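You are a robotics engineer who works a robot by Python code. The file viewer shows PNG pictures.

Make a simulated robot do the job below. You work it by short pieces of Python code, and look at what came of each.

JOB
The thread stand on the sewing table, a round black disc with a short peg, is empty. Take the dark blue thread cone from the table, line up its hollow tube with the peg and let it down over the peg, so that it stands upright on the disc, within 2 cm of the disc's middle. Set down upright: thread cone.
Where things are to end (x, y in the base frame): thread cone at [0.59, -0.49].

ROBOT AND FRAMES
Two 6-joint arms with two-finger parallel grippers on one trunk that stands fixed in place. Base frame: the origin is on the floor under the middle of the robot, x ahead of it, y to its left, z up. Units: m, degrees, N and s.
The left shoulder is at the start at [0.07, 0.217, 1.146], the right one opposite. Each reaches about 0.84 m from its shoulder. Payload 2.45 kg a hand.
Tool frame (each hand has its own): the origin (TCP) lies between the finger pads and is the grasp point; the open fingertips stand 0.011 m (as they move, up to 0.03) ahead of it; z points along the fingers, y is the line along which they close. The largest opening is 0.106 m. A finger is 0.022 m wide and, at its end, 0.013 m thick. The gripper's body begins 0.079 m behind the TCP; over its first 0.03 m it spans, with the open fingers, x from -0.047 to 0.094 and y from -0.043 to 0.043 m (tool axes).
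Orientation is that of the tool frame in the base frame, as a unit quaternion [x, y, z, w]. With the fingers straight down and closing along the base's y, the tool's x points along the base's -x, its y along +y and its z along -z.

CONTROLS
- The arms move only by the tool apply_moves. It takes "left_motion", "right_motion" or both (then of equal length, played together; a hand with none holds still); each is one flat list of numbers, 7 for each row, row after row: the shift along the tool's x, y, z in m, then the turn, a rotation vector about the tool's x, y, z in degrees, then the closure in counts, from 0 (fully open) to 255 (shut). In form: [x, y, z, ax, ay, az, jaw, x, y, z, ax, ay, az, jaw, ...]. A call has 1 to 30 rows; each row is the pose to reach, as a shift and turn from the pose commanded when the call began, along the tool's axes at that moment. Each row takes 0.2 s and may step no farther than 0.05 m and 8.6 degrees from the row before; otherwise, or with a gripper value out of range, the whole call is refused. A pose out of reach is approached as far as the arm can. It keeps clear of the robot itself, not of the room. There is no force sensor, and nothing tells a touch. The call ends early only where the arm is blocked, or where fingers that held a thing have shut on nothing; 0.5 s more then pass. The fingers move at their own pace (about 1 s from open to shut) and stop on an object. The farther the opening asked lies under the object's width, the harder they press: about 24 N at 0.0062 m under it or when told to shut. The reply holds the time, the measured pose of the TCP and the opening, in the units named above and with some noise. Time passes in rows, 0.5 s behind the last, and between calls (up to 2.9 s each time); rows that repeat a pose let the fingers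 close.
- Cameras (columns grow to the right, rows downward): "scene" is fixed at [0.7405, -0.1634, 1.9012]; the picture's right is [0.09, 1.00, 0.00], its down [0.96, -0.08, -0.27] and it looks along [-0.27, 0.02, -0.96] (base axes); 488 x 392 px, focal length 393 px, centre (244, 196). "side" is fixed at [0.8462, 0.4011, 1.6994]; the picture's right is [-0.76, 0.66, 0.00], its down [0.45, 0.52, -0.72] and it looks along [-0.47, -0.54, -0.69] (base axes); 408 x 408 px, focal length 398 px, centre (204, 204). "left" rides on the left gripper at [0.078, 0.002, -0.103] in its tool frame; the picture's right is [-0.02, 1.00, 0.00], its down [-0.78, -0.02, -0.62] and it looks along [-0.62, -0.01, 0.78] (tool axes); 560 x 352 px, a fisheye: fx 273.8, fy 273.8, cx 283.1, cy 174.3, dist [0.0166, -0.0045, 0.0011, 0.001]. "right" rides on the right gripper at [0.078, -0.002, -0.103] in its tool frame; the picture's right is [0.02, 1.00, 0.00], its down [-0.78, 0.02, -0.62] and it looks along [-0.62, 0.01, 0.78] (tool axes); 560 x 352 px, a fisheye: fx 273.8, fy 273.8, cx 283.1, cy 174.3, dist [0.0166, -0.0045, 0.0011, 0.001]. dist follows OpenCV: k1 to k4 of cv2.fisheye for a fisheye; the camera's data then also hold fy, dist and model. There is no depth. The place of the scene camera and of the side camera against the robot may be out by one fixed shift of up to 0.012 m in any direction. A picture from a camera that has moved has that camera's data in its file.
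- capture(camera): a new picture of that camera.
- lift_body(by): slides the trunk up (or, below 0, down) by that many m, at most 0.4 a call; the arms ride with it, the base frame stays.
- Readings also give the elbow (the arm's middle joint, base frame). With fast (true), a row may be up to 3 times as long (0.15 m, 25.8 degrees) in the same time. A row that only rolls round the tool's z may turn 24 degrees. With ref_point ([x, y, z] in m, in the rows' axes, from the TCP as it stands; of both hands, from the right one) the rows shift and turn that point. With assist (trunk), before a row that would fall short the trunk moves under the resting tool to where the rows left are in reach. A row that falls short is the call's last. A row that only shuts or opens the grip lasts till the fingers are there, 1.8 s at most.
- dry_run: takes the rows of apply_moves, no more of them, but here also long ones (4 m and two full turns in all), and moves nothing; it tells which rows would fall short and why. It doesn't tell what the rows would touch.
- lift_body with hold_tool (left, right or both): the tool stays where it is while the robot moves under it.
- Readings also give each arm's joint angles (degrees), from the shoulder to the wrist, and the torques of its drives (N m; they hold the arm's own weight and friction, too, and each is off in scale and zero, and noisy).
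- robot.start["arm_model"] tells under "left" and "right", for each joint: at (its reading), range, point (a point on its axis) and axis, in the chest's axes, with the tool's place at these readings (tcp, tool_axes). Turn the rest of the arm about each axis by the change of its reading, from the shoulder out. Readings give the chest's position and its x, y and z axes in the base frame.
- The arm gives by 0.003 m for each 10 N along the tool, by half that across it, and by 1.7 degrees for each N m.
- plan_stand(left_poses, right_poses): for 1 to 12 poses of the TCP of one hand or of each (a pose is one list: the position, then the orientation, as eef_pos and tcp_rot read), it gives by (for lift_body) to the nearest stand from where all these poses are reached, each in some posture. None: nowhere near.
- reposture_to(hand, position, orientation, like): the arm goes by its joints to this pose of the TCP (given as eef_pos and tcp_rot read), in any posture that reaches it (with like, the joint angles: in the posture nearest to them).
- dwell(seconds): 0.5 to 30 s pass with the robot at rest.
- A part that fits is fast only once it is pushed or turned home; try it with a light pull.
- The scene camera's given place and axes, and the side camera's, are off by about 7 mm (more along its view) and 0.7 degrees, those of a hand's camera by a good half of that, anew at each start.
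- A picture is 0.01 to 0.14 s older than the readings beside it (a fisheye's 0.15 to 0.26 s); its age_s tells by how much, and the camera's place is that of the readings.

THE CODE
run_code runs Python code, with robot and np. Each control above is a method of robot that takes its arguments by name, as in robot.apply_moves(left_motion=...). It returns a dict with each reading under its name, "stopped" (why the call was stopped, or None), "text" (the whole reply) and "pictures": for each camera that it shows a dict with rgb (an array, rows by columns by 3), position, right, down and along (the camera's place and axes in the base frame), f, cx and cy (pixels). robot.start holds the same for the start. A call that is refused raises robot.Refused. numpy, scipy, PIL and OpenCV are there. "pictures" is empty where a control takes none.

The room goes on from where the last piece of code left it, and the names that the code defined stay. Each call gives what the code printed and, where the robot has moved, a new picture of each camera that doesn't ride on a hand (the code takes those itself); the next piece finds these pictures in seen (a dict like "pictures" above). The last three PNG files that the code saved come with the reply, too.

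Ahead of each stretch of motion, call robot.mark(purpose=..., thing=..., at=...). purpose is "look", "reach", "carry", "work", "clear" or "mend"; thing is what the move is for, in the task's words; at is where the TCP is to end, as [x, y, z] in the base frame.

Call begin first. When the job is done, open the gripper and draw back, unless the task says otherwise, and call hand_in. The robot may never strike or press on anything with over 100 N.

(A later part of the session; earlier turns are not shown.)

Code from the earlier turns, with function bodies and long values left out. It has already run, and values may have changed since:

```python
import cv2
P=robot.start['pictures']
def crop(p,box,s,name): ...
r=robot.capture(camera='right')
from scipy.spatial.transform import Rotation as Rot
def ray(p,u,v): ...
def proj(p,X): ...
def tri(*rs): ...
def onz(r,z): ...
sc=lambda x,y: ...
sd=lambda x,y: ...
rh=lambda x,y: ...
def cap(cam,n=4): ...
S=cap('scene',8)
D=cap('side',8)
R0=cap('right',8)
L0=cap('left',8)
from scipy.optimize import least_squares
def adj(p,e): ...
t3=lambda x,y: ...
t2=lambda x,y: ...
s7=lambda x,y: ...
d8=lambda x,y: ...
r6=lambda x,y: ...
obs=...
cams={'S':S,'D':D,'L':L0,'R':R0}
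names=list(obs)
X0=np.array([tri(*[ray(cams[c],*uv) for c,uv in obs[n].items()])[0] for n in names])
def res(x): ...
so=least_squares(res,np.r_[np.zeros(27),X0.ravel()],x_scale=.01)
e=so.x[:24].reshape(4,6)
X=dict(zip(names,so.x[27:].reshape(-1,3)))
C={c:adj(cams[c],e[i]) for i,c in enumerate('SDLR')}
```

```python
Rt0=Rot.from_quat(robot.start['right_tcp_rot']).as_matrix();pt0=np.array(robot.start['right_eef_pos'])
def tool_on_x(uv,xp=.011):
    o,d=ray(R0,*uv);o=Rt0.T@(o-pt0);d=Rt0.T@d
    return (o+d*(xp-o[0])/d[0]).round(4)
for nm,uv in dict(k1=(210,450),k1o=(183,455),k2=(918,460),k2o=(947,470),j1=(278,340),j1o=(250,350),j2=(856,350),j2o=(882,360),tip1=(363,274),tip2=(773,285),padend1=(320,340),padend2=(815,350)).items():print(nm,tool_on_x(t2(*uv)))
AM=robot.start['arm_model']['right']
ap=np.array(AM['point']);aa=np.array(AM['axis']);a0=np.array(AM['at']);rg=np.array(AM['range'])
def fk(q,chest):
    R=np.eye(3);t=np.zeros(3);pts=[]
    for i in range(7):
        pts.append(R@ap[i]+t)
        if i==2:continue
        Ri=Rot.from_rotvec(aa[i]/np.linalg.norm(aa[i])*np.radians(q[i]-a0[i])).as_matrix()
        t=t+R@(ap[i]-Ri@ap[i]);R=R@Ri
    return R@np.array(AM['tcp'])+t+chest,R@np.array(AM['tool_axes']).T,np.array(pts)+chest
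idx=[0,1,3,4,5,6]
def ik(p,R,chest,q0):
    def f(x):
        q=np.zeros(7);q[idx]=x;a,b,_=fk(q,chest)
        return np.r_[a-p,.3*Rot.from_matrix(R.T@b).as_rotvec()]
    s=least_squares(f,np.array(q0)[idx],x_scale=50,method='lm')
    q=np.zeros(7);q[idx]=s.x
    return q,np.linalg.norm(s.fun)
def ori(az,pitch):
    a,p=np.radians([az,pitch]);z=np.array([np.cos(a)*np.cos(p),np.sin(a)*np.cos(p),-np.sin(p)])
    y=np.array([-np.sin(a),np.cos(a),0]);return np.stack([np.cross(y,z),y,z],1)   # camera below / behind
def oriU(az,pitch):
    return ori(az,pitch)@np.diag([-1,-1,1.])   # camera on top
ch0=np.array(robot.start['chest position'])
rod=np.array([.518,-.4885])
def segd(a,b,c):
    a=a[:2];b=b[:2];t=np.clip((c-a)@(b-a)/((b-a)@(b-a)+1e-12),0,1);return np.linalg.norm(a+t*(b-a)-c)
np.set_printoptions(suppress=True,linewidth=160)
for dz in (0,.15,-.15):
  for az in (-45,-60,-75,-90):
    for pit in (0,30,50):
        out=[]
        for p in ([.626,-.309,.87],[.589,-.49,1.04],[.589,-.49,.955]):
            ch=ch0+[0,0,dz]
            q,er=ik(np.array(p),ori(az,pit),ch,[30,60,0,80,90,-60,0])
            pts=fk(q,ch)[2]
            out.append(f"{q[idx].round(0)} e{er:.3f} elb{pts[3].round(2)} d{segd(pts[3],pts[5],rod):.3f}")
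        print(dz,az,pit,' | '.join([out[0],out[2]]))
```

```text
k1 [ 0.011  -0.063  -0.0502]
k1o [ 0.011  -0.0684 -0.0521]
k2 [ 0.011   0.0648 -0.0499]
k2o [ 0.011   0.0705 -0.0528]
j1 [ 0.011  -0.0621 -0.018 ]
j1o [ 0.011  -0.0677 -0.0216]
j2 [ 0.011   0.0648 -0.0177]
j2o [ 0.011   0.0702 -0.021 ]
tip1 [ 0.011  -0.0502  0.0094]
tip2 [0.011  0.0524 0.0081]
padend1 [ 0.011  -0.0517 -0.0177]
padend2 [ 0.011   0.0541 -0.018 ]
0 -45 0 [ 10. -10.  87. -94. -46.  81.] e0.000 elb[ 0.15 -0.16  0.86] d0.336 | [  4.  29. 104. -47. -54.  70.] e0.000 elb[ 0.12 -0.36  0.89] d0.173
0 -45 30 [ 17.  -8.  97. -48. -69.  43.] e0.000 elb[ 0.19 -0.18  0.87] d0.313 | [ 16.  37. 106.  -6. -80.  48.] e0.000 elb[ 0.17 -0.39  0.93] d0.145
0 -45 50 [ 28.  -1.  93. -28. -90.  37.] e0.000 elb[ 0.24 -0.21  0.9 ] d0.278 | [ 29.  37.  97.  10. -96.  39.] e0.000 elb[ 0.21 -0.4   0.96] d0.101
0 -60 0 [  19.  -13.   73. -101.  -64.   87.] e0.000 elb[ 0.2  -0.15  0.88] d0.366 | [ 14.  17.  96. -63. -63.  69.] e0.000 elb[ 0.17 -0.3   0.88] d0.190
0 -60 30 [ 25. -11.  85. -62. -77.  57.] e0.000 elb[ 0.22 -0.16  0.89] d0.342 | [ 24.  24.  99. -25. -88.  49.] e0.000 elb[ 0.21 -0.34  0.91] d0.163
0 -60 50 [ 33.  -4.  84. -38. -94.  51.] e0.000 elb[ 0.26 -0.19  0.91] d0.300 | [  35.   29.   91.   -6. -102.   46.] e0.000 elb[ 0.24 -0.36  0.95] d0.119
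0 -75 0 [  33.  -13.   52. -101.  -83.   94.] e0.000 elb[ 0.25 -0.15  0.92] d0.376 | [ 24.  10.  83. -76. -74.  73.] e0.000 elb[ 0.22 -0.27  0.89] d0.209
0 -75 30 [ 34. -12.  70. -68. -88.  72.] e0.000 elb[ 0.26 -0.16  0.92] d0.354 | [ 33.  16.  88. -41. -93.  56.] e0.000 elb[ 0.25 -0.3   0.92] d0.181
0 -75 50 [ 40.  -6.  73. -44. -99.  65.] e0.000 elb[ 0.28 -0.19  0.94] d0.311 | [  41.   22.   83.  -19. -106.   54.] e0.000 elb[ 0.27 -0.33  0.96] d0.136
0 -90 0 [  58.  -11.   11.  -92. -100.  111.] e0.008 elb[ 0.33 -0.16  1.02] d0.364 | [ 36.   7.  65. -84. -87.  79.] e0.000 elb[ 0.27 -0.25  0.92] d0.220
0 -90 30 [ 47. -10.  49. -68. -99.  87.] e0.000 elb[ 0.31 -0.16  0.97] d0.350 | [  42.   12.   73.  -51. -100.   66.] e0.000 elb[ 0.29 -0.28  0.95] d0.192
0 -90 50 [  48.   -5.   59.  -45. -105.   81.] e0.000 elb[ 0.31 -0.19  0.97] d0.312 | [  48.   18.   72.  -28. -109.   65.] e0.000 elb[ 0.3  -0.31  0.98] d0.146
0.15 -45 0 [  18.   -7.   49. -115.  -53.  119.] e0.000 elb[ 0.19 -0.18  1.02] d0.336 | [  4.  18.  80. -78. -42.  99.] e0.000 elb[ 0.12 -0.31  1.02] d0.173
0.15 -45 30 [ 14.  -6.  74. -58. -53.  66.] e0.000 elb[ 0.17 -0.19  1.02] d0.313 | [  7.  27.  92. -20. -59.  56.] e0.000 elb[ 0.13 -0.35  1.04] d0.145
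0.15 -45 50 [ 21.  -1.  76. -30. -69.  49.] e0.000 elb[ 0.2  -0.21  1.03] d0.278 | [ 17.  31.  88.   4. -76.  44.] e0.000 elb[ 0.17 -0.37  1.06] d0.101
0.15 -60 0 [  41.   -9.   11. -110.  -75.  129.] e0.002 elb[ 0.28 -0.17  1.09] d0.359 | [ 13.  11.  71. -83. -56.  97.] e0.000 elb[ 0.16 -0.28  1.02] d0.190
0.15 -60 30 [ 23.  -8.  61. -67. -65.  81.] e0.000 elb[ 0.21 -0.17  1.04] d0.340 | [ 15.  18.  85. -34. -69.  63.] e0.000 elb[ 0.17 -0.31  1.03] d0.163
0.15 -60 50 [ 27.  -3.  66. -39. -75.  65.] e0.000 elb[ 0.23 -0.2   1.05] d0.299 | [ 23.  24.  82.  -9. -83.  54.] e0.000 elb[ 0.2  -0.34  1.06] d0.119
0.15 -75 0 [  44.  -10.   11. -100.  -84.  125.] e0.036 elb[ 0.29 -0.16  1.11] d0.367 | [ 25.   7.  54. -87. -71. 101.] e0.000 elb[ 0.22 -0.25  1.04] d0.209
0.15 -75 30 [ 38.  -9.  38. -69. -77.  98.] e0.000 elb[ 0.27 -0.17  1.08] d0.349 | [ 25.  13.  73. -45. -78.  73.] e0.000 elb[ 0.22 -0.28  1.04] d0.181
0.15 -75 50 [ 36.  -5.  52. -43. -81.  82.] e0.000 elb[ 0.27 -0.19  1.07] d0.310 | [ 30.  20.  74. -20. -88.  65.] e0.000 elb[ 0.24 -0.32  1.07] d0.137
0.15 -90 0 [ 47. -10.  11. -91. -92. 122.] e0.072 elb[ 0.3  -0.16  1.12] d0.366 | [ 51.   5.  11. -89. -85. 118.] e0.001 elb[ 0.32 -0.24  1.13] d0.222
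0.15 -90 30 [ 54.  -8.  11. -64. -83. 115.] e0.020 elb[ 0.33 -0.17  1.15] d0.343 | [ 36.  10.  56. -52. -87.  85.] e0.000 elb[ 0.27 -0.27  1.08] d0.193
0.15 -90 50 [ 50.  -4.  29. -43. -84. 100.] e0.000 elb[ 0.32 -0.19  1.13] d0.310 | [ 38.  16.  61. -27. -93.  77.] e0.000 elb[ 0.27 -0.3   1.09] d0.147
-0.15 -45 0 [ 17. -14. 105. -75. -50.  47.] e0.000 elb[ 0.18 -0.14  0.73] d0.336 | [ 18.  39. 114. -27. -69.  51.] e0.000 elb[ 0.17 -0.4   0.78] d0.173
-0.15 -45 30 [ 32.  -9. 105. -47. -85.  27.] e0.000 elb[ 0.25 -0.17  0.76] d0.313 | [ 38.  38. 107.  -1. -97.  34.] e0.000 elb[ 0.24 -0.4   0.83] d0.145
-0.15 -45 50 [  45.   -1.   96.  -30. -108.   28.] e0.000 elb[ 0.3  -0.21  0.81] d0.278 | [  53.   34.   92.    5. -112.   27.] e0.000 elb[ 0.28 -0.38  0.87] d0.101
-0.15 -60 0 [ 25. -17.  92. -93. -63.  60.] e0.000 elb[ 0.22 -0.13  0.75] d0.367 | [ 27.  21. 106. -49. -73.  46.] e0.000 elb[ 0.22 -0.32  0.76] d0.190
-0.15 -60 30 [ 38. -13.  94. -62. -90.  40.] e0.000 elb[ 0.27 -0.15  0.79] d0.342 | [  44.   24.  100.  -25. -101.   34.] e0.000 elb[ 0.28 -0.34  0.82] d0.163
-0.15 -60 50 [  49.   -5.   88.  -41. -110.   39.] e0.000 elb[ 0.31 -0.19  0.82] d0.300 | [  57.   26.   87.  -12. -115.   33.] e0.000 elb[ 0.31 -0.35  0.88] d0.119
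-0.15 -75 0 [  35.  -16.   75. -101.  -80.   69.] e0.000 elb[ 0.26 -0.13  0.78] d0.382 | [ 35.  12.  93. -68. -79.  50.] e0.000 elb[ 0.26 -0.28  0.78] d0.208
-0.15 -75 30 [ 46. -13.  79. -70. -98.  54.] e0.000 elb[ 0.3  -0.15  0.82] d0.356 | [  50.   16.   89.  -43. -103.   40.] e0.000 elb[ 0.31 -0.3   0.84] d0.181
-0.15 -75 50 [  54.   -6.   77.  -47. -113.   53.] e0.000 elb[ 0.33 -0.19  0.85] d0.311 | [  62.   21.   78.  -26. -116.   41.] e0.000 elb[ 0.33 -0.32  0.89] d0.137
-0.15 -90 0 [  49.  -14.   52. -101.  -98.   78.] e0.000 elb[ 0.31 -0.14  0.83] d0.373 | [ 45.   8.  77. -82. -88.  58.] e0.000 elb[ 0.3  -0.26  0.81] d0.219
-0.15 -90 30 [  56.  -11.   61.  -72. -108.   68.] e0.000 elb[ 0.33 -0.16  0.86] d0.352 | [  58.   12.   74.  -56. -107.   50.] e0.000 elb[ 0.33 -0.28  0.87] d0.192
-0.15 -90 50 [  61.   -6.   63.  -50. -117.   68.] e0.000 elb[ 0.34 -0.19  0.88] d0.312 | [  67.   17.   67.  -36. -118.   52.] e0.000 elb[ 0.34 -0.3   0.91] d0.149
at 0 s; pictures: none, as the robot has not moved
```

```python
from scipy.spatial.transform import Slerp
cmd={'p':pt0.copy(),'R':Rt0.copy()}
def rows(path):
    o=[]
    for p,R,j in path:
        o+=list(cmd['R'].T@(np.array(p)-cmd['p']))+list(Rot.from_matrix(cmd['R'].T@R).as_rotvec(degrees=True))+[j]
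    return [float(v) for v in o]
log=[]
def go(path):
    r=robot.apply_moves(right_motion=rows(path))
    cmd['p']=np.array(path[-1][0],float);cmd['R']=path[-1][1].copy()
    log.append(r)
    Rm=Rot.from_quat(r['right_tcp_rot']).as_matrix()
    print('stopped',r['stopped'],'t',r['t'],'pos',r['right_eef_pos'],'err',(np.array(r['right_eef_pos'])-cmd['p']).round(4),'rot err',Rot.from_matrix(Rm@cmd['R'].T).as_rotvec(degrees=True).round(2),'gap',r['right_finger_gap'])
    print(r['right_joint angles'],r['right_joint torques'],r['right_elbow'],r['chest position'],list(r['pictures']))
    return r
def bez(pts,s):
    pts=[np.array(p,float) for p in pts]
    while len(pts)>1:pts=[a+(b-a)*s for a,b in zip(pts,pts[1:])]
    return pts[0]
def check(path,q,ch):
    for p,R,j in path:
        q,er=ik(np.array(p),R,ch,q);pts=fk(q,ch)[2]
        print(np.round(p,3),q[idx].round(0),f"e{er:.3f} elb{pts[3].round(2)} wr{pts[5].round(2)} rod{segd(pts[3],pts[5],rod):.3f}")
    return q
G=np.array([.626,-.309,.855]);Rg=ori(-20,30)
pre=G-.095*Rg[:,2]
def appr(s):
    return bez([pt0,[.37,-.40,1.10],pre-.08*Rg[:,2],pre],s),ori(-20*s,90-60*s),int(25*s)
full=[appr(s) for s in np.linspace(0,1,16)[1:]]
q=check(full+[(G,Rg,0)],a0,ch0)
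print(robot.dry_run(right_motion=rows(full+[(G,Rg,25)]))['text'])
```

```text
[ 0.336 -0.478  1.188] [  34.  105.  100.  111. -117.   12.] e0.000 elb[ 0.05 -0.5   1.23] wr[ 0.32 -0.48  1.4 ] rod0.198
[ 0.347 -0.457  1.164] [  43.   90.  106.  101. -124.   22.] e0.007 elb[ 0.09 -0.51  1.17] wr[ 0.32 -0.45  1.38] rod0.197
[ 0.36  -0.435  1.14 ] [  39.   90.  111.  100. -118.   27.] e0.019 elb[ 0.09 -0.51  1.17] wr[ 0.33 -0.43  1.36] rod0.195
[ 0.374 -0.414  1.115] [  35.   90.  116.   98. -111.   33.] e0.026 elb[ 0.09 -0.51  1.16] wr[ 0.34 -0.4   1.34] rod0.200
[ 0.389 -0.393  1.09 ] [  31.   90.  122.   94. -104.   38.] e0.030 elb[ 0.1  -0.51  1.16] wr[ 0.34 -0.37  1.31] rod0.212
[ 0.405 -0.372  1.066] [ 25.  90. 127.  89. -96.  45.] e0.029 elb[ 0.1  -0.51  1.16] wr[ 0.34 -0.34  1.28] rod0.227
[ 0.421 -0.353  1.042] [ 19.  90. 132.  81. -89.  51.] e0.024 elb[ 0.1  -0.51  1.16] wr[ 0.34 -0.32  1.24] rod0.244
[ 0.438 -0.335  1.019] [ 13.  90. 136.  73. -83.  57.] e0.015 elb[ 0.1  -0.51  1.15] wr[ 0.34 -0.3   1.21] rod0.260
[ 0.455 -0.319  0.996] [  6.  90. 139.  62. -77.  64.] e0.003 elb[ 0.1  -0.51  1.15] wr[ 0.33 -0.29  1.17] rod0.272
[ 0.472 -0.305  0.976] [-11. 128. 139.  57. -45.  95.] e0.000 elb[ 0.13 -0.45  1.32] wr[ 0.34 -0.27  1.14] rod0.282
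[ 0.489 -0.293  0.956] [-21. 149. 138.  38. -37. 129.] e0.000 elb[ 0.19 -0.37  1.37] wr[ 0.34 -0.26  1.11] rod0.292
[ 0.505 -0.285  0.939] [-29. 163. 136.  25. -39. 154.] e0.000 elb[ 0.23 -0.3   1.38] wr[ 0.35 -0.24  1.08] rod0.300
[ 0.52  -0.28   0.924] [-36. 172. 133.  20. -44. 168.] e0.000 elb[ 0.27 -0.25  1.37] wr[ 0.36 -0.23  1.06] rod0.306
[ 0.535 -0.278  0.912] [-42. 178. 130.  20. -49. 175.] e0.000 elb[ 0.29 -0.23  1.35] wr[ 0.36 -0.22  1.03] rod0.309
[ 0.549 -0.281  0.902] [-47. 180. 127.  21. -54. 177.] e0.000 elb[ 0.31 -0.22  1.33] wr[ 0.37 -0.22  1.01] rod0.309
[ 0.626 -0.309  0.855] [-60. 173. 106.  19. -47. 171.] e0.000 elb[ 0.34 -0.25  1.27] wr[ 0.45 -0.24  0.96] rod0.253
right hand would fall short: row 1, 2, 3, 4, 5, 6, 7, 8, 9, 10, 11, 12, 13, 14, 15, 16 (row 1: joint 5 at its end (1 is at the shoulder); short by 0.009 m and 1.0 degrees; another posture of the arm reaches the last pose; with assist the robot looks for a place from which the rows are in reach)
at 0 s; pictures: scene, side
```

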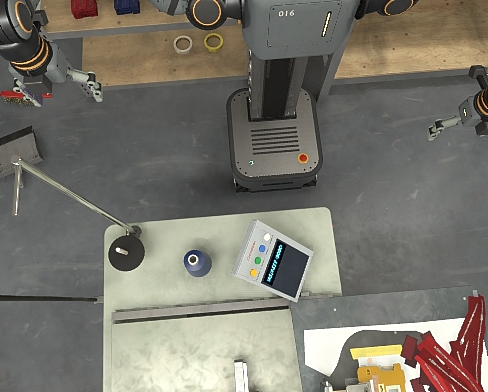

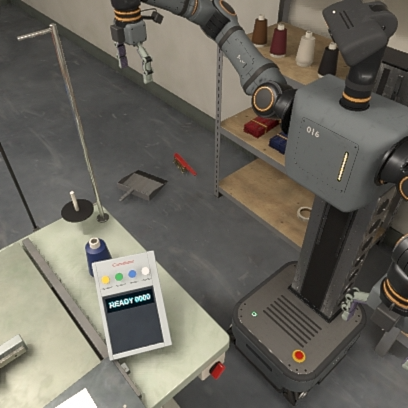

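```python
ft=np.array([[x,y,z] for x in(-.011,.011) for y in(-.07,0,.07) for z in(.012,-.05)]+[[.094,0,-.1]])
def jpath(q1,verbose=False):
    m=9
    for s in np.linspace(0,1,21):
        q=a0+(q1-a0)*s;p,R,pts=fk(q,ch0);W=p+ft@R.T
        d=np.linalg.norm(W[:,:2]-rod,axis=1).min();m=min(m,d)
        if verbose:print(round(s,2),p.round(3),R[:,2].round(2),pts[3].round(2),round(d,3))
    return m
for az in (-10,-20):
    print('grasp',az,ik(G,ori(az,30),ch0,[15,10,0,100,-20,-70,20]))
for p,az,pit in [([.44,-.30,.97],-10,40),([.42,-.30,.97],-5,45),([.40,-.32,1.0],0,55),([.45,-.29,.94],-10,35),([.42,-.30,.94],-5,40),([.48,-.28,.93],-10,30)]:
    q1,er=ik(np.array(p),ori(az,pit),ch0,[15,20,0,120,0,-90,20])
    print(p,az,pit,q1.round(0),round(er,4),round(jpath(q1),3))
```

```text
grasp -10 (array([  6.63722608,  15.04599178,   0.        , 106.77204015,   0.70037847, -54.75776696,  16.60539278]), np.float64(2.6848217622912776e-16))
grasp -20 (array([  8.4441021 ,   6.93047174,   0.        , 105.72018205, -14.97308946, -58.15076408,  23.80155071]), np.float64(1.4536968044918664e-16))
[0.44, -0.3, 0.97] -10 40 [-10.  90.   0. 149.  33. -73.  80.] 0.0183 0.072
[0.42, -0.3, 0.97] -5 45 [ -6.  90.   0. 149.  43. -74.  73.] 0.0341 0.079
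[0.4, -0.32, 1.0] 0 55 [ 10.  90.   0. 143.  70. -81.  56.] 0.0497 0.093
[0.45, -0.29, 0.94] -10 35 [-22.  90.   0. 148.  15. -68.  88.] 0.0049 0.053
[0.42, -0.3, 0.94] -5 40 [-19.  90.   0. 150.  23. -70.  82.] 0.035 0.068
[0.48, -0.28, 0.93] -10 30 [-15.  34.   0. 144.   2. -71.  38.] 0.0 0.031
at 0 s; pictures: none, as the robot has not moved
```

```python
Rg=ori(-15,30);pre=G-.11*Rg[:,2]
qpre,er=ik(pre,Rg,ch0,[0,15,0,125,0,-65,20]);print(pre,qpre,er)
jpath(qpre,True)
def jp(qa,qb,n=12):
    o=[]
    for s in np.linspace(0,1,n):
        p,R,pts=fk(qa+(qb-qa)*s,ch0);W=p+ft@R.T
        o.append((p,R,np.linalg.norm(W[:,:2]-rod,axis=1).min()))
    return o
for p,az,pit in [([.40,-.38,1.13],0,70),([.43,-.36,1.12],0,70),([.45,-.35,1.09],0,65),([.46,-.33,1.05],0,60),([.48,-.32,1.03],0,55),([.48,-.31,1.0],-5,55),([.49,-.30,.98],-5,50)]:
    q1,er=ik(np.array(p),ori(az,pit),ch0,[10,120,0,125,90,-80,50])
    o=jp(q1,qpre)
    print(p,az,pit,q1.round(0),round(er,4),round(min(x[2] for x in o),3),o[6][0].round(3))
```

```text
[ 0.53398321 -0.28434417  0.91      ] [ -4.5604375   10.65829503   0.         131.27503859  -8.57228618 -69.67283091  20.28324511] 3.2681070105180925e-16
0.0 [ 0.324 -0.496  1.212] [ 0. -0. -1.] [ 0.04 -0.48  1.28] 0.183
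0.05 [ 0.346 -0.504  1.178] [ 0.01 -0.03 -1.  ] [ 0.05 -0.49  1.26] 0.162
0.1 [ 0.367 -0.508  1.143] [ 0.02 -0.06 -1.  ] [ 0.06 -0.5   1.23] 0.141
0.15 [ 0.387 -0.509  1.11 ] [ 0.04 -0.08 -1.  ] [ 0.08 -0.51  1.21] 0.121
0.2 [ 0.406 -0.506  1.077] [ 0.07 -0.1  -0.99] [ 0.09 -0.51  1.18] 0.101
0.25 [ 0.425 -0.5    1.045] [ 0.1  -0.12 -0.99] [ 0.1  -0.51  1.16] 0.082
0.3 [ 0.442 -0.49   1.015] [ 0.15 -0.13 -0.98] [ 0.11 -0.51  1.13] 0.063
0.35 [ 0.458 -0.478  0.988] [ 0.19 -0.14 -0.97] [ 0.11 -0.51  1.1 ] 0.048
0.4 [ 0.473 -0.464  0.963] [ 0.24 -0.14 -0.96] [ 0.12 -0.5   1.07] 0.04
0.45 [ 0.487 -0.447  0.941] [ 0.3  -0.14 -0.94] [ 0.12 -0.49  1.05] 0.03
0.5 [ 0.499 -0.429  0.922] [ 0.36 -0.14 -0.92] [ 0.12 -0.48  1.02] 0.009
0.55 [ 0.51  -0.409  0.906] [ 0.42 -0.13 -0.9 ] [ 0.13 -0.47  1.  ] 0.011
0.6 [ 0.519 -0.389  0.894] [ 0.48 -0.12 -0.87] [ 0.12 -0.45  0.97] 0.028
0.65 [ 0.527 -0.369  0.886] [ 0.54 -0.12 -0.83] [ 0.12 -0.44  0.95] 0.048
0.7 [ 0.533 -0.35   0.881] [ 0.6  -0.11 -0.79] [ 0.12 -0.42  0.93] 0.068
0.75 [ 0.538 -0.333  0.879] [ 0.65 -0.11 -0.75] [ 0.11 -0.4   0.91] 0.086
0.8 [ 0.541 -0.318  0.881] [ 0.7  -0.12 -0.7 ] [ 0.11 -0.37  0.89] 0.102
0.85 [ 0.542 -0.305  0.885] [ 0.75 -0.13 -0.65] [ 0.1  -0.35  0.88] 0.114
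0.9 [ 0.541 -0.295  0.892] [ 0.79 -0.15 -0.6 ] [ 0.09 -0.32  0.87] 0.124
0.95 [ 0.539 -0.288  0.9  ] [ 0.82 -0.18 -0.55] [ 0.09 -0.3   0.86] 0.131
1.0 [ 0.534 -0.284  0.91 ] [ 0.84 -0.22 -0.5 ] [ 0.08 -0.27  0.85] 0.133
[0.4, -0.38, 1.13] 0 70 [  36.   90.    0.  120.   98. -105.   31.] 0.0055 0.068 [ 0.543 -0.306  0.98 ]
[0.43, -0.36, 1.12] 0 70 [ 17. 120.   0. 119. 116. -74.  26.] 0.0 0.062 [ 0.536 -0.319  0.956]
[0.45, -0.35, 1.09] 0 65 [ 16. 113.   0. 123. 105. -70.  32.] 0.0 0.076 [ 0.541 -0.306  0.961]
[0.46, -0.33, 1.05] 0 60 [ 18.  90.   0. 130.  82. -81.  40.] 0.0003 0.098 [ 0.542 -0.289  0.969]
[0.48, -0.32, 1.03] 0 55 [  8. 102.   0. 131.  80. -62.  47.] 0.0 0.101 [ 0.542 -0.292  0.965]
[0.48, -0.31, 1.0] -5 55 [ -4. 120.   0. 134.  76. -46.  65.] 0.0 0.111 [ 0.537 -0.297  0.96 ]
[0.49, -0.3, 0.98] -5 50 [-10. 125.   0. 136.  60. -40.  82.] 0.0 0.115 [ 0.538 -0.306  0.963]
at 0 s; pictures: none, as the robot has not moved
```

```python
via=np.array([.465,-.335,1.055])
def a1(s):return bez([pt0,[.375,-.41,1.14],via],s),ori(0,90-31*(1-(1-s)**1.4)),int(round(20*s))
ss=np.array([.07,.18,.32,.47,.62,.77,.9,1])
p1=[a1(s) for s in ss]
qv=check(p1,a0,ch0)
print(robot.dry_run(right_motion=rows(p1))['text'])
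for p,R,d in jp(qv,qpre):print(p.round(3),R[:,2].round(2),R[:,1].round(2),round(d,3))
```

```text
[ 0.333 -0.485  1.2  ] [  30.  112.   96.  115. -114.    7.] e0.000 elb[ 0.04 -0.49  1.26] wr[ 0.32 -0.49  1.42] rod0.196
[ 0.345 -0.466  1.185] [  38.  100.  103.  107. -118.   14.] e0.000 elb[ 0.06 -0.51  1.21] wr[ 0.32 -0.47  1.4 ] rod0.203
[ 0.362 -0.443  1.164] [  43.   90.  108.  100. -119.   21.] e0.010 elb[ 0.09 -0.51  1.17] wr[ 0.32 -0.44  1.38] rod0.202
[ 0.381 -0.418  1.141] [  39.   90.  114.   99. -111.   25.] e0.019 elb[ 0.09 -0.51  1.16] wr[ 0.33 -0.41  1.36] rod0.202
[ 0.403 -0.394  1.117] [  34.   90.  119.   96. -102.   30.] e0.022 elb[ 0.09 -0.51  1.16] wr[ 0.34 -0.38  1.33] rod0.208
[ 0.426 -0.37   1.093] [ 28.  90. 124.  91. -93.  34.] e0.019 elb[ 0.1  -0.51  1.16] wr[ 0.35 -0.36  1.3 ] rod0.216
[ 0.447 -0.35   1.072] [ 23.  90. 127.  86. -86.  37.] e0.011 elb[ 0.1  -0.51  1.16] wr[ 0.35 -0.34  1.27] rod0.222
[ 0.465 -0.335  1.055] [ 18.  90. 129.  82. -80.  39.] e0.001 elb[ 0.1  -0.51  1.16] wr[ 0.35 -0.33  1.24] rod0.225
right hand would fall short: row 3, 4, 5, 6, 7, 8 (row 3: joint 5 at its end (1 is at the shoulder); short by 0.035 m and 6.0 degrees; the last pose is in reach with the trunk moved by -0.05 m; with assist the robot looks for a place from which the rows are in reach)
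[ 0.466 -0.335  1.055] [ 0.51 -0.   -0.86] [ 0.  1. -0.] 0.092
[ 0.485 -0.328  1.038] [ 0.57  0.02 -0.82] [-0.03  1.    0.  ] 0.093
[ 0.501 -0.32   1.023] [ 0.62  0.04 -0.78] [-0.06  1.    0.01] 0.1
[ 0.516 -0.311  1.008] [ 0.67  0.05 -0.74] [-0.07  1.    0.01] 0.107
[ 0.528 -0.304  0.994] [ 0.72  0.06 -0.69] [-0.06  1.    0.02] 0.113
[ 0.537 -0.297  0.981] [ 0.76  0.05 -0.65] [-0.05  1.    0.02] 0.12
[ 0.544 -0.291  0.969] [ 0.79  0.03 -0.61] [-0.02  1.    0.02] 0.126
[ 0.548 -0.287  0.957] [ 0.82 -0.   -0.57] [0.02 1.   0.02] 0.131
[ 0.549 -0.284  0.945] [ 0.84 -0.04 -0.54] [0.07 1.   0.02] 0.136
[ 0.547 -0.283  0.934] [ 0.85 -0.1  -0.52] [0.12 0.99 0.02] 0.138
[ 0.542 -0.283  0.922] [ 0.85 -0.16 -0.5 ] [0.19 0.98 0.01] 0.136
[ 0.534 -0.284  0.91 ] [ 0.84 -0.22 -0.5 ] [ 0.26  0.97 -0.  ] 0.133
at 0 s; pictures: scene, side
```

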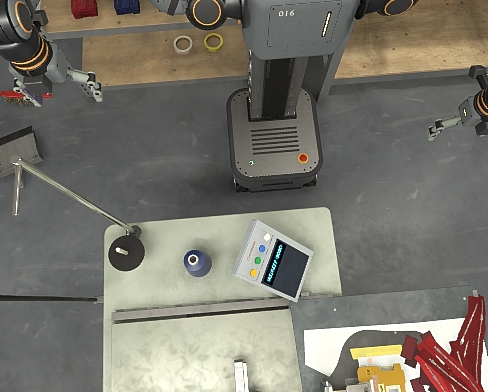

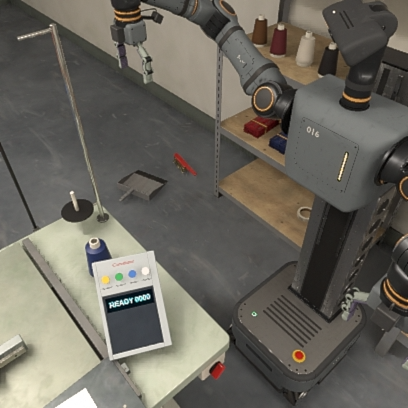

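```python
via=np.array([.47,-.33,1.05]);Rv=ori(0,59)
qv,er=ik(via,Rv,ch0,[10,120,0,125,90,-80,50]);print(qv,er)
p1=[]
for s in ss:
    w=np.full(7,s);w[3]=1-(1-s)**1.3
    wr=fk(a0+(qv-a0)*w,ch0)[2][5]
    R=ori(0,90-31*s**1.3)
    p1.append((wr+.217*R[:,2]+(1-s)*np.array([.0025,-.0015,-.0015]),R,int(round(20*s))))
check(p1,a0,ch0)
for p,R,j in p1:print(np.linalg.norm((p+ft@R.T)[:,:2]-rod,axis=1).min().round(3),end=' ')
print(np.linalg.norm(np.diff([pt0]+[p[0] for p in p1],axis=0),axis=1))
print(robot.dry_run(right_motion=rows(p1))['text'])
for p,R,d in jp(qv,qpre):print(p.round(3),R[:,2].round(2),R[:,1].round(2),round(d,3))
```

```text
[ 10.650425   106.84528989   0.         128.64361829  89.78340014 -63.8818511   41.7336628 ] 2.3934661665736324e-16
[ 0.34  -0.482  1.196] [  25.  116.   95.  118. -111.    5.] e0.000 elb[ 0.04 -0.48  1.28] wr[ 0.34 -0.48  1.41] rod0.182
[ 0.362 -0.459  1.172] [  23.  115.  100.  118. -105.   10.] e0.000 elb[ 0.05 -0.49  1.27] wr[ 0.35 -0.46  1.39] rod0.171
[ 0.387 -0.431  1.143] [ 21. 114. 106. 116. -97.  15.] e0.000 elb[ 0.05 -0.49  1.27] wr[ 0.36 -0.43  1.36] rod0.168
[ 0.41  -0.402  1.114] [ 19. 112. 113. 113. -88.  21.] e0.000 elb[ 0.06 -0.49  1.26] wr[ 0.37 -0.4   1.33] rod0.174
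[ 0.429 -0.376  1.089] [ 16. 111. 118. 108. -80.  27.] e0.000 elb[ 0.07 -0.49  1.26] wr[ 0.37 -0.38  1.3 ] rod0.188
[ 0.446 -0.353  1.069] [ 14. 109. 123. 102. -73.  33.] e0.000 elb[ 0.07 -0.5   1.25] wr[ 0.36 -0.35  1.27] rod0.205
[ 0.459 -0.338  1.056] [ 12. 108. 127.  95. -67.  38.] e0.000 elb[ 0.08 -0.5   1.24] wr[ 0.36 -0.34  1.25] rod0.218
[ 0.47 -0.33  1.05] [ 11. 107. 129.  90. -64.  42.] e0.000 elb[ 0.08 -0.5   1.24] wr[ 0.36 -0.33  1.24] rod0.225
0.167 0.147 0.119 0.096 0.086 0.087 0.092 0.094 [0.02538098 0.03972444 0.04791312 0.04668256 0.04089645 0.03441214 0.02417122 0.01485884]
every row is in reach
[ 0.47 -0.33  1.05] [ 0.52  0.   -0.86] [-0.  1. -0.] 0.094
[ 0.486 -0.326  1.033] [ 0.57  0.03 -0.82] [-0.06  1.    0.  ] 0.094
[ 0.501 -0.32   1.017] [ 0.62  0.06 -0.78] [-0.09  1.   -0.  ] 0.099
[ 0.514 -0.314  1.002] [ 0.67  0.08 -0.74] [-0.12  0.99 -0.  ] 0.105
[ 0.526 -0.307  0.988] [ 0.72  0.08 -0.69] [-0.12  0.99 -0.01] 0.11
[ 0.535 -0.3    0.976] [ 0.77  0.08 -0.64] [-0.11  0.99 -0.01] 0.116
[ 0.542 -0.295  0.965] [ 0.8   0.06 -0.59] [-0.08  1.   -0.01] 0.122
[ 0.547 -0.29   0.954] [ 0.83  0.02 -0.55] [-0.03  1.   -0.01] 0.127
[ 0.549 -0.287  0.943] [ 0.85 -0.02 -0.52] [ 0.03  1.   -0.  ] 0.132
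[ 0.547 -0.285  0.933] [ 0.86 -0.08 -0.5 ] [0.1 1.  0. ] 0.136
[ 0.542 -0.285  0.922] [ 0.86 -0.15 -0.49] [0.17 0.98 0.  ] 0.135
[ 0.534 -0.284  0.91 ] [ 0.84 -0.22 -0.5 ] [ 0.26  0.97 -0.  ] 0.133
at 0 s; pictures: scene, side
```

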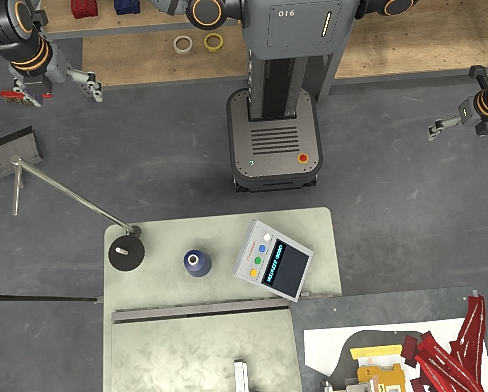

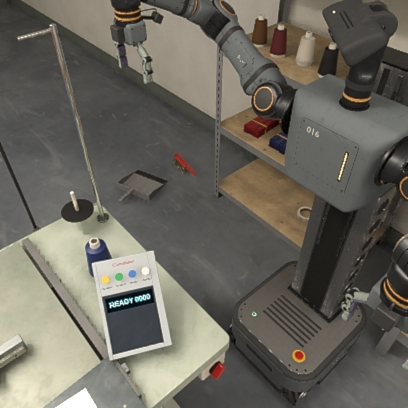

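```python
robot.mark(purpose='reach',thing='dark blue thread cone',at=[.626,-.309,.855])
r=go(p1)
R1=cap('right',6);print({k:v for k,v in R1.items() if k!='rgb'})
S1=cap('scene',4);D1=cap('side',4)
crop(R1,(0,0,560,352),2,'c.png')
```

```text
stopped None t 3.1 pos [0.47, -0.3304, 1.0506] err [-0.0001 -0.0004  0.0006] rot err [0.05 0.15 0.25] gap 0.0979
[12.5, 104.0, 0.0, 129.1, 88.7, -66.9, 41.4] [7.44, 9.93, -0.45, -2.1, -0.36, 0.64, 0.0] [0.0829, -0.5056, 1.2239] [0.0025, 0.0003, 1.1454] []
{'position': array([ 0.349 , -0.3333,  1.1002]), 'right': array([-0.0245,  0.9997, -0.0102]), 'down': array([0.3544, 0.0182, 0.935 ]), 'along': array([ 0.9347,  0.0193, -0.3547]), 'f': 273.8, 'cx': 283.1, 'cy': 174.3, 'fy': 273.8, 'dist': array([ 0.0166, -0.0045,  0.0011,  0.001 ]), 'model': 'fisheye', 'age_s': 0.214, 'sd': array([0., 0., 0.])}
at 3 s; pictures: scene, side, c.png
```

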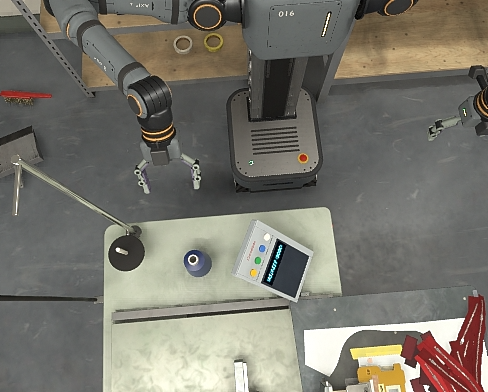

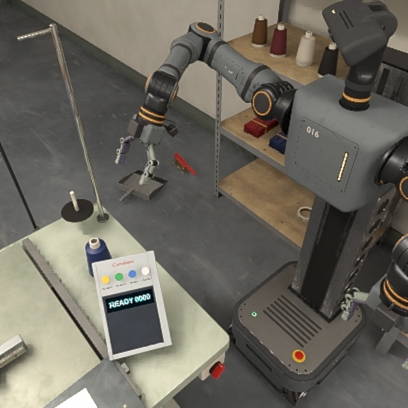

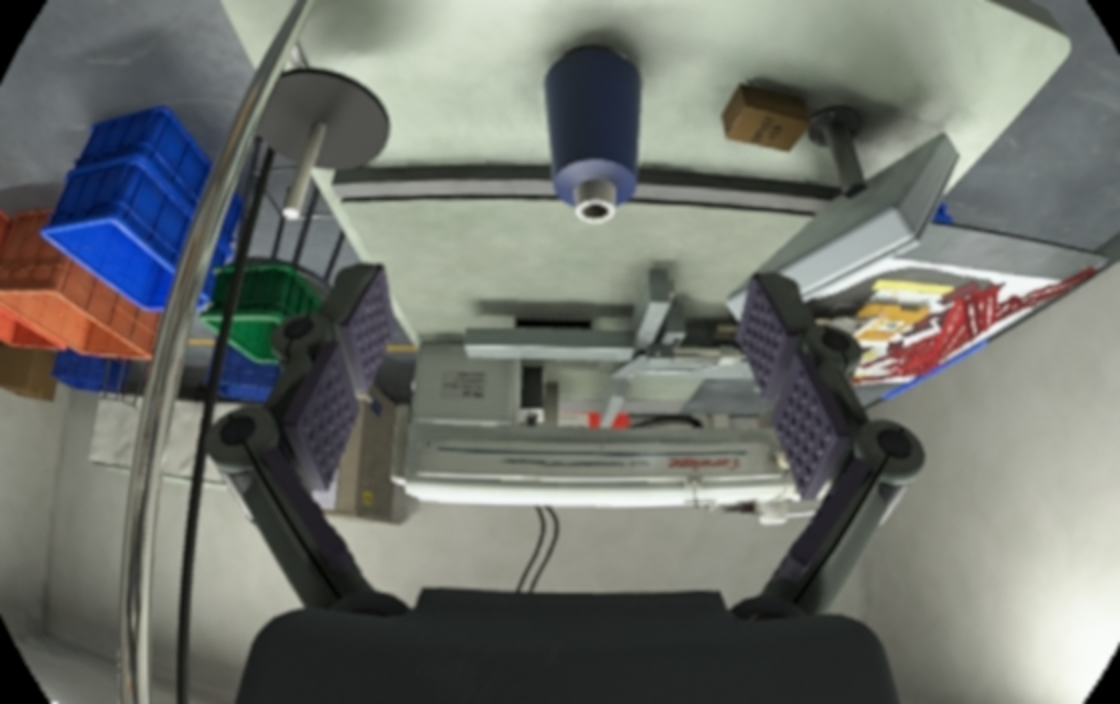

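```python
print((proj(R1,[X['cone'],X['pegtop'],X['disc']])+.5)*2)
r=robot.reposture_to(hand='right',position=[float(v) for v in pre],orientation=[float(v) for v in Rot.from_matrix(Rg).as_quat()],like=[float(v) for v in qpre])
print(r['text']);log.append(r)
cmd['p']=pre.copy();cmd['R']=Rg.copy()
print(np.array(r['right_eef_pos'])-pre,Rot.from_matrix(Rot.from_quat(r['right_tcp_rot']).as_matrix()@Rg.T).as_rotvec(degrees=True))
R2=cap('right',6);print({k:v for k,v in R2.items() if k!='rgb'})
S2=cap('scene',4);D2=cap('side',4)
crop(R2,(0,0,560,352),2,'c.png')
```

```text
[[598.30955038 207.27358697]
 [288.74360216 209.48900373]
 [318.74762488 118.64113574]]
Traceback (most recent call last):
  File "code12", line 3, in <module>
    r=robot.reposture_to(hand='right',position=[float(v) for v in pre],orientation=[float(v) for v in Rot.from_matrix(Rg).as_quat()],like=[float(v) for v in qpre])
Refused: it found no way there; nothing moved
at 3 s; pictures: scene, side
```

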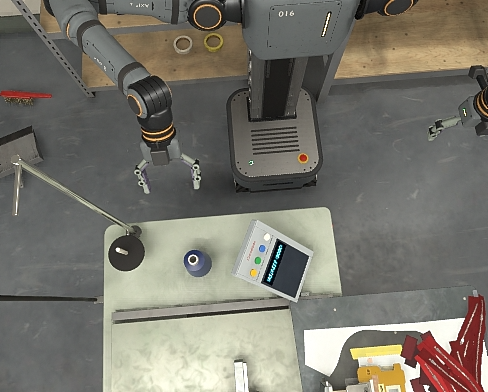

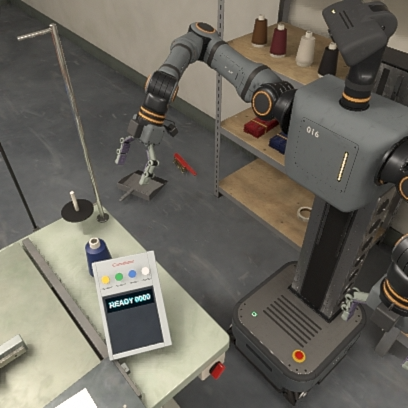

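```python
def pose(p,R):return [float(v) for v in np.r_[p,Rot.from_matrix(R).as_quat()]]
for nm,p,R in [('pre',pre,Rg),('G',G,Rg),('G0',G,ori(0,30)),('pre0',G-.11*ori(0,30)[:,2],ori(0,30)),('st',[.589,-.49,.94],ori(-85,30)),('sthi',[.589,-.49,1.03],ori(-85,30)),('st75',[.589,-.49,.94],ori(-75,30))]:
    print(nm,robot.plan_stand(right_poses=[pose(p,R)])['text'])
    print('   ',robot.dry_run(right_motion=rows([(p,R,20)]))['text'])
```

```text
pre by: 0.0
    right hand would fall short: row 1 (row 1: joint 2 at its end (1 is at the shoulder); short by 0.042 m and 8.0 degrees; another posture of the arm reaches the last pose; with assist the robot looks for a place from which the rows are in reach)
G by: 0.0
    right hand would fall short: row 1 (row 1: joint 2 at its end (1 is at the shoulder); short by 0.106 m and 14.0 degrees; another posture of the arm reaches the last pose; with assist the robot looks for a place from which the rows are in reach)
G0 by: 0.0
    right hand would fall short: row 1 (row 1: joint 2 at its end (1 is at the shoulder); short by 0.059 m and 7.0 degrees; another posture of the arm reaches the last pose; with assist the robot looks for a place from which the rows are in reach)
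pre0 by: 0.0
    right hand would fall short: row 1 (row 1: the arm can't take that pose from this posture; short by 0.143 m and 27.0 degrees; another posture of the arm reaches the last pose; with assist the robot looks for a place from which the rows are in reach)
st by: -0.1
    right hand would fall short: row 1 (row 1: joint 2 at its end (1 is at the shoulder); short by 0.123 m and 48.0 degrees; another posture of the arm reaches the last pose; with assist the robot looks for a place from which the rows are in reach)
sthi by: 0.0
    right hand would fall short: row 1 (row 1: joint 2 at its end (1 is at the shoulder); short by 0.114 m and 50.0 degrees; another posture of the arm reaches the last pose; with assist the robot looks for a place from which the rows are in reach)
st75 by: 0.0
    right hand would fall short: row 1 (row 1: joint 2 at its end (1 is at the shoulder); short by 0.102 m and 36.0 degrees; another posture of the arm reaches the last pose; with assist the robot looks for a place from which the rows are in reach)
at 3 s; pictures: scene, side
```

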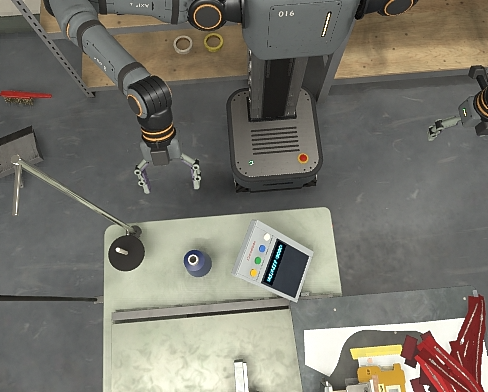

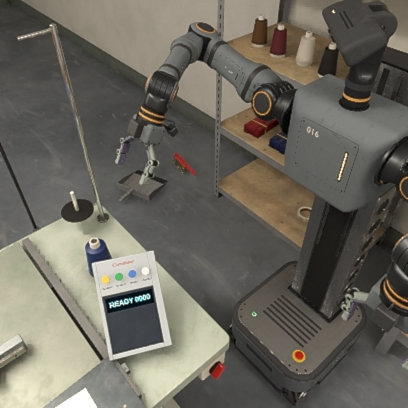

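```python
qn=np.array(log[-1]['right_joint angles'])
for p,az,pit in [([.535,-.295,.95],-8,38),([.53,-.305,.98],-5,42),([.515,-.315,1.0],-3,48)]:
    q1,er=ik(np.array(p),ori(az,pit),ch0,[10,50,0,130,40,-80,40]);print(p,az,pit,q1.round(1),er)
    for pp,R,d in jp(qn,q1,6):print('   ',pp.round(3),R[:,2].round(2),round(d,3))
for az in (-70,-75,-80,-85,-90):
    print(az,[(pit,robot.plan_stand(right_poses=[pose([.589,-.49,.94],ori(az,pit))])['by']) for pit in (20,25,30,35,40)])
```

```text
[0.535, -0.295, 0.95] -8 38 [  4.9  32.2   0.  132.   15.8 -83.5  26.9] 3.9292604844463414e-16
    [ 0.467 -0.329  1.053] [ 0.52  0.   -0.86] 0.096
    [ 0.49  -0.325  1.027] [ 0.59  0.02 -0.81] 0.095
    [ 0.51  -0.318  1.005] [ 0.66  0.03 -0.75] 0.1
    [ 0.525 -0.309  0.985] [ 0.73  0.01 -0.69] 0.109
    [ 0.534 -0.302  0.968] [ 0.77 -0.04 -0.64] 0.118
    [ 0.535 -0.295  0.95 ] [ 0.78 -0.11 -0.62] 0.124
[0.53, -0.305, 0.98] -5 42 [ 10.3  45.2   0.  131.5  31.1 -86.9  31.8] 4.1419365519181066e-16
    [ 0.467 -0.329  1.053] [ 0.52  0.   -0.86] 0.096
    [ 0.483 -0.328  1.035] [ 0.57  0.01 -0.82] 0.092
    [ 0.499 -0.325  1.019] [ 0.63  0.01 -0.78] 0.095
    [ 0.513 -0.319  1.005] [ 0.68 -0.   -0.74] 0.099
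    [ 0.524 -0.312  0.992] [ 0.72 -0.03 -0.7 ] 0.106
    [ 0.53  -0.305  0.98 ] [ 0.74 -0.06 -0.67] 0.114
[0.515, -0.315, 1.0] -3 48 [ 14.7  56.    0.  130.5  45.8 -89.7  34.9] 1.5426053427230874e-16
    [ 0.467 -0.329  1.053] [ 0.52  0.   -0.86] 0.096
    [ 0.478 -0.33   1.041] [ 0.55  0.   -0.83] 0.091
    [ 0.488 -0.33   1.029] [ 0.59  0.   -0.81] 0.09
    [ 0.499 -0.327  1.019] [ 0.62 -0.01 -0.78] 0.092
    [ 0.508 -0.322  1.009] [ 0.65 -0.02 -0.76] 0.097
    [ 0.515 -0.315  1.   ] [ 0.67 -0.04 -0.74] 0.103
-70 [(20, 0.0), (25, 0.0), (30, 0.0), (35, 0.0), (40, 0.0)]
-75 [(20, 0.0), (25, 0.0), (30, 0.0), (35, 0.0), (40, 0.0)]
-80 [(20, -0.1), (25, 0.0), (30, 0.0), (35, 0.0), (40, 0.0)]
-85 [(20, -0.1), (25, -0.1), (30, -0.1), (35, -0.1), (40, 0.0)]
-90 [(20, -0.1), (25, -0.1), (30, -0.1), (35, -0.1), (40, 0.0)]
at 3 s; pictures: scene, side
```

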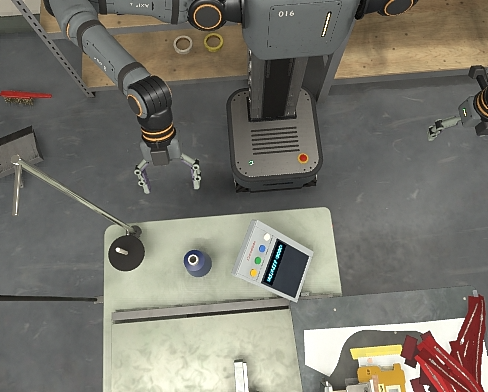

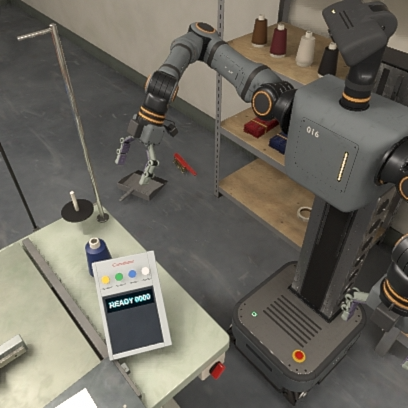

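```python
for az in (-75,-80,-85,-90):
    print(az,[ik(np.array([.589,-.49,.94]),ori(az,pit),ch0,[30,15,0,80,-40,-90,60])[0][idx].round(0).tolist() for pit in (20,25,35,40)])
p=np.array([.535,-.295,.95]);R=ori(-8,38);q1,_=ik(p,R,ch0,[10,50,0,130,40,-80,40])
try:
    r=robot.reposture_to(hand='right',position=pose(p,R)[:3],orientation=pose(p,R)[3:],like=[float(v) for v in q1])
    print(r['text']);log.append(r)
    cmd['p']=p.copy();cmd['R']=R.copy()
    print(np.array(r['right_eef_pos'])-p,Rot.from_matrix(Rot.from_quat(r['right_tcp_rot']).as_matrix()@R.T).as_rotvec(degrees=True))
    R2=cap('right',6);print({k:v for k,v in R2.items() if k!='rgb'})
    S2=cap('scene',4);D2=cap('side',4)
    crop(R2,(0,0,560,352),2,'c.png')
except robot.Refused as ex:print('refused',ex)
```

```text
-75 [[28.0, 13.0, 87.0, -53.0, -85.0, 61.0], [30.0, 14.0, 87.0, -47.0, -89.0, 59.0], [33.0, 17.0, 87.0, -35.0, -96.0, 56.0], [35.0, 19.0, 86.0, -30.0, -99.0, 56.0]]
-80 [[31.0, 11.0, 82.0, -56.0, -88.0, 64.0], [33.0, 13.0, 83.0, -51.0, -91.0, 62.0], [36.0, 16.0, 83.0, -39.0, -97.0, 59.0], [38.0, 17.0, 82.0, -34.0, -100.0, 59.0]]
-85 [[35.0, 10.0, 77.0, -60.0, -91.0, 67.0], [36.0, 11.0, 78.0, -54.0, -93.0, 65.0], [39.0, 14.0, 78.0, -43.0, -99.0, 63.0], [41.0, 16.0, 78.0, -37.0, -102.0, 62.0]]
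-90 [[38.0, 9.0, 71.0, -62.0, -94.0, 71.0], [40.0, 10.0, 72.0, -57.0, -96.0, 69.0], [42.0, 13.0, 73.0, -45.0, -101.0, 66.0], [44.0, 15.0, 73.0, -40.0, -104.0, 66.0]]
t: 5.7
left_eef_pos: [0.4022, 0.337, 1.0477]
left_tcp_rot: [0.0, 1.0, 0.0, -0.001]
left_finger_gap: 0.106
left_joint angles: [-0.7, 135.7, 0.0, 118.0, 131.9, -69.7, 20.4]
left_joint torques: [7.84, 7.17, -1.08, -4.76, 0.04, -0.07, -0.07]
left_elbow: [0.1016, 0.4253, 1.357]
right_eef_pos: [0.5343, -0.2966, 0.9503]
right_tcp_rot: [0.061, 0.897, -0.03, 0.438]
right_finger_gap: 0.0979
right_joint angles: [-28.2, 146.1, 0.0, 132.7, 16.9, -39.3, 137.6]
right_joint torques: [12.0, 4.68, -0.52, -3.3, -0.5, -0.78, -0.07]
right_elbow: [0.2137, -0.3828, 1.35]
trunk travel left (down, up): [-0.619, 0.321]
chest position: [0.0021, -0.0003, 1.1454]
chest axes: [[1.0, 0.0001, -0.0023], [-0.0001, 1.0, -0.0001], [0.0023, 0.0001, 1.0]]
[-0.0007 -0.0016  0.0003] [-0.02911684 -0.04995829  0.20852071]
{'position': array([ 0.4061, -0.2803,  0.9533]), 'right': array([ 0.1227,  0.9922, -0.017 ]), 'down': array([-0.0077,  0.0181,  0.9998]), 'along': array([ 0.9924, -0.1226,  0.0099]), 'f': 273.8, 'cx': 283.1, 'cy': 174.3, 'fy': 273.8, 'dist': array([ 0.0166, -0.0045,  0.0011,  0.001 ]), 'model': 'fisheye', 'age_s': 0.205, 'sd': array([0., 0., 0.])}
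at 6 s; pictures: scene, side, c.png
```

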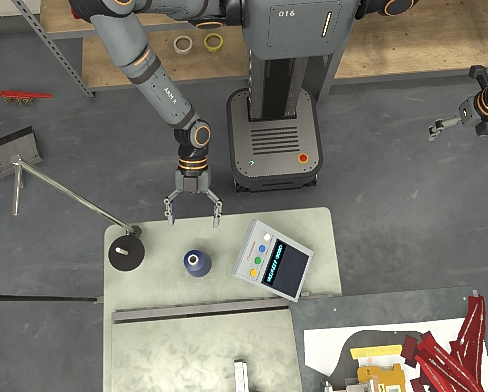

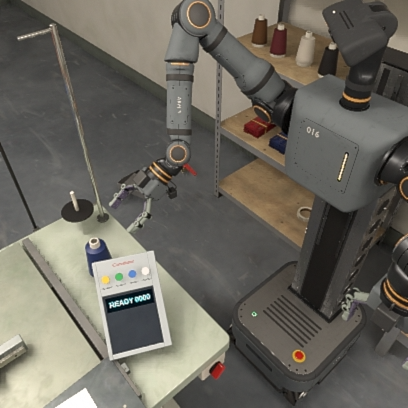

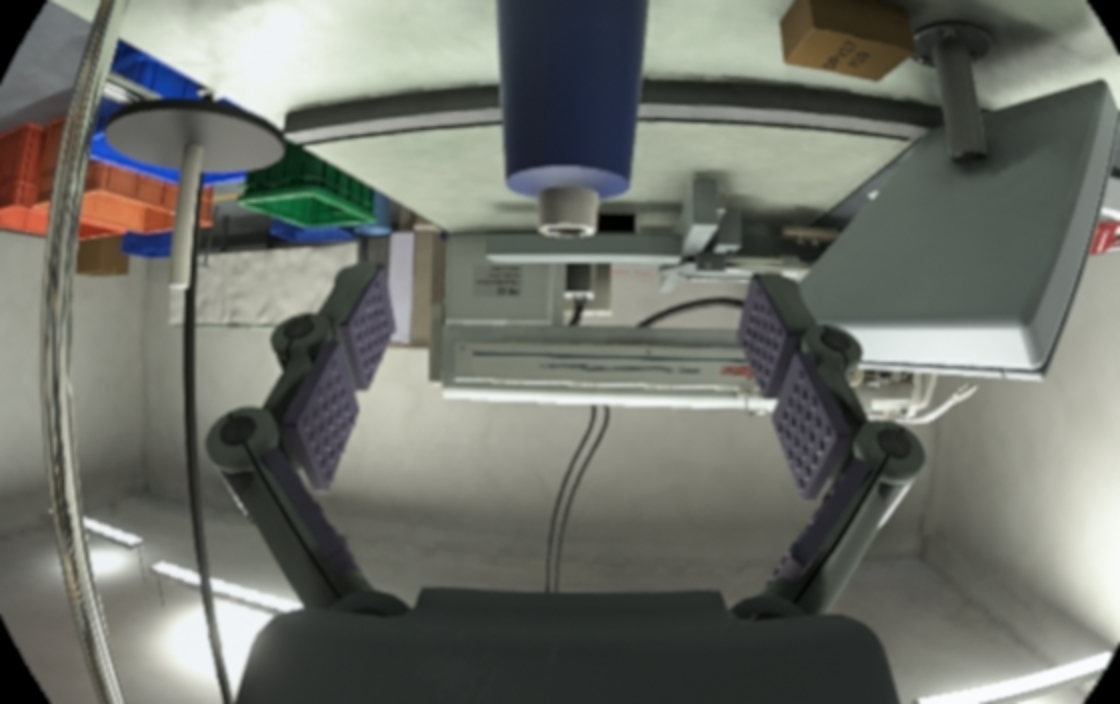

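```python
qn=np.array(log[-1]['right_joint angles'])
off=cmd['p']-fk(qn,ch0)[0];print(off, np.array(log[0]['right_eef_pos'])-fk(np.array(log[0]['right_joint angles']),ch0)[0])
print('cone',tri(ray(R1,*t2(596,209)),ray(R2,*t2(568,230)),ray(R0,*r6(768,628))))
print('peg',tri(ray(R1,*t2(291,213)),ray(R2,*t2(178,287)),ray(C['S'],*s7(196,347))))
Rg=ori(-10,30);pre=G-.085*Rg[:,2]
w0=cmd['p']-.217*cmd['R'][:,2];w2=pre-.217*Rg[:,2];print(w0,w2,pre)
for q4 in (128,131,133,135):
    for q1 in (-10,-5,0):
        print(q4,q1,fk(np.array([q1,90,0,q4,0,0,0.]),ch0+off)[2][5].round(4))
```

```text
[ 0.0024334   0.00066598 -0.0023578 ] [ 0.00266676 -0.00124256 -0.00251617]
cone (array([ 0.6232, -0.3106,  0.9049]), [0.0007, 0.0036, 0.0029])
peg (array([ 0.5904, -0.4873,  0.9291]), [0.0018, 0.0032, 0.0018])
[ 0.36566581 -0.27120163  1.08359854] [ 0.3684337  -0.26358411  1.006     ] [ 0.55350617 -0.29621738  0.8975    ]
128 -10 [ 0.3699 -0.3375  1.0919]
128 -5 [ 0.3733 -0.3375  1.118 ]
128 0 [ 0.3744 -0.3375  1.1443]
131 -10 [ 0.3605 -0.3235  1.0935]
131 -5 [ 0.3638 -0.3235  1.1188]
131 0 [ 0.3649 -0.3235  1.1443]
133 -10 [ 0.3539 -0.3145  1.0947]
133 -5 [ 0.3571 -0.3144  1.1194]
133 0 [ 0.3581 -0.3144  1.1443]
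135 -10 [ 0.3469 -0.3056  1.0959]
135 -5 [ 0.35   -0.3056  1.12  ]
135 0 [ 0.351  -0.3056  1.1443]
at 6 s; pictures: none, as the robot has not moved
```

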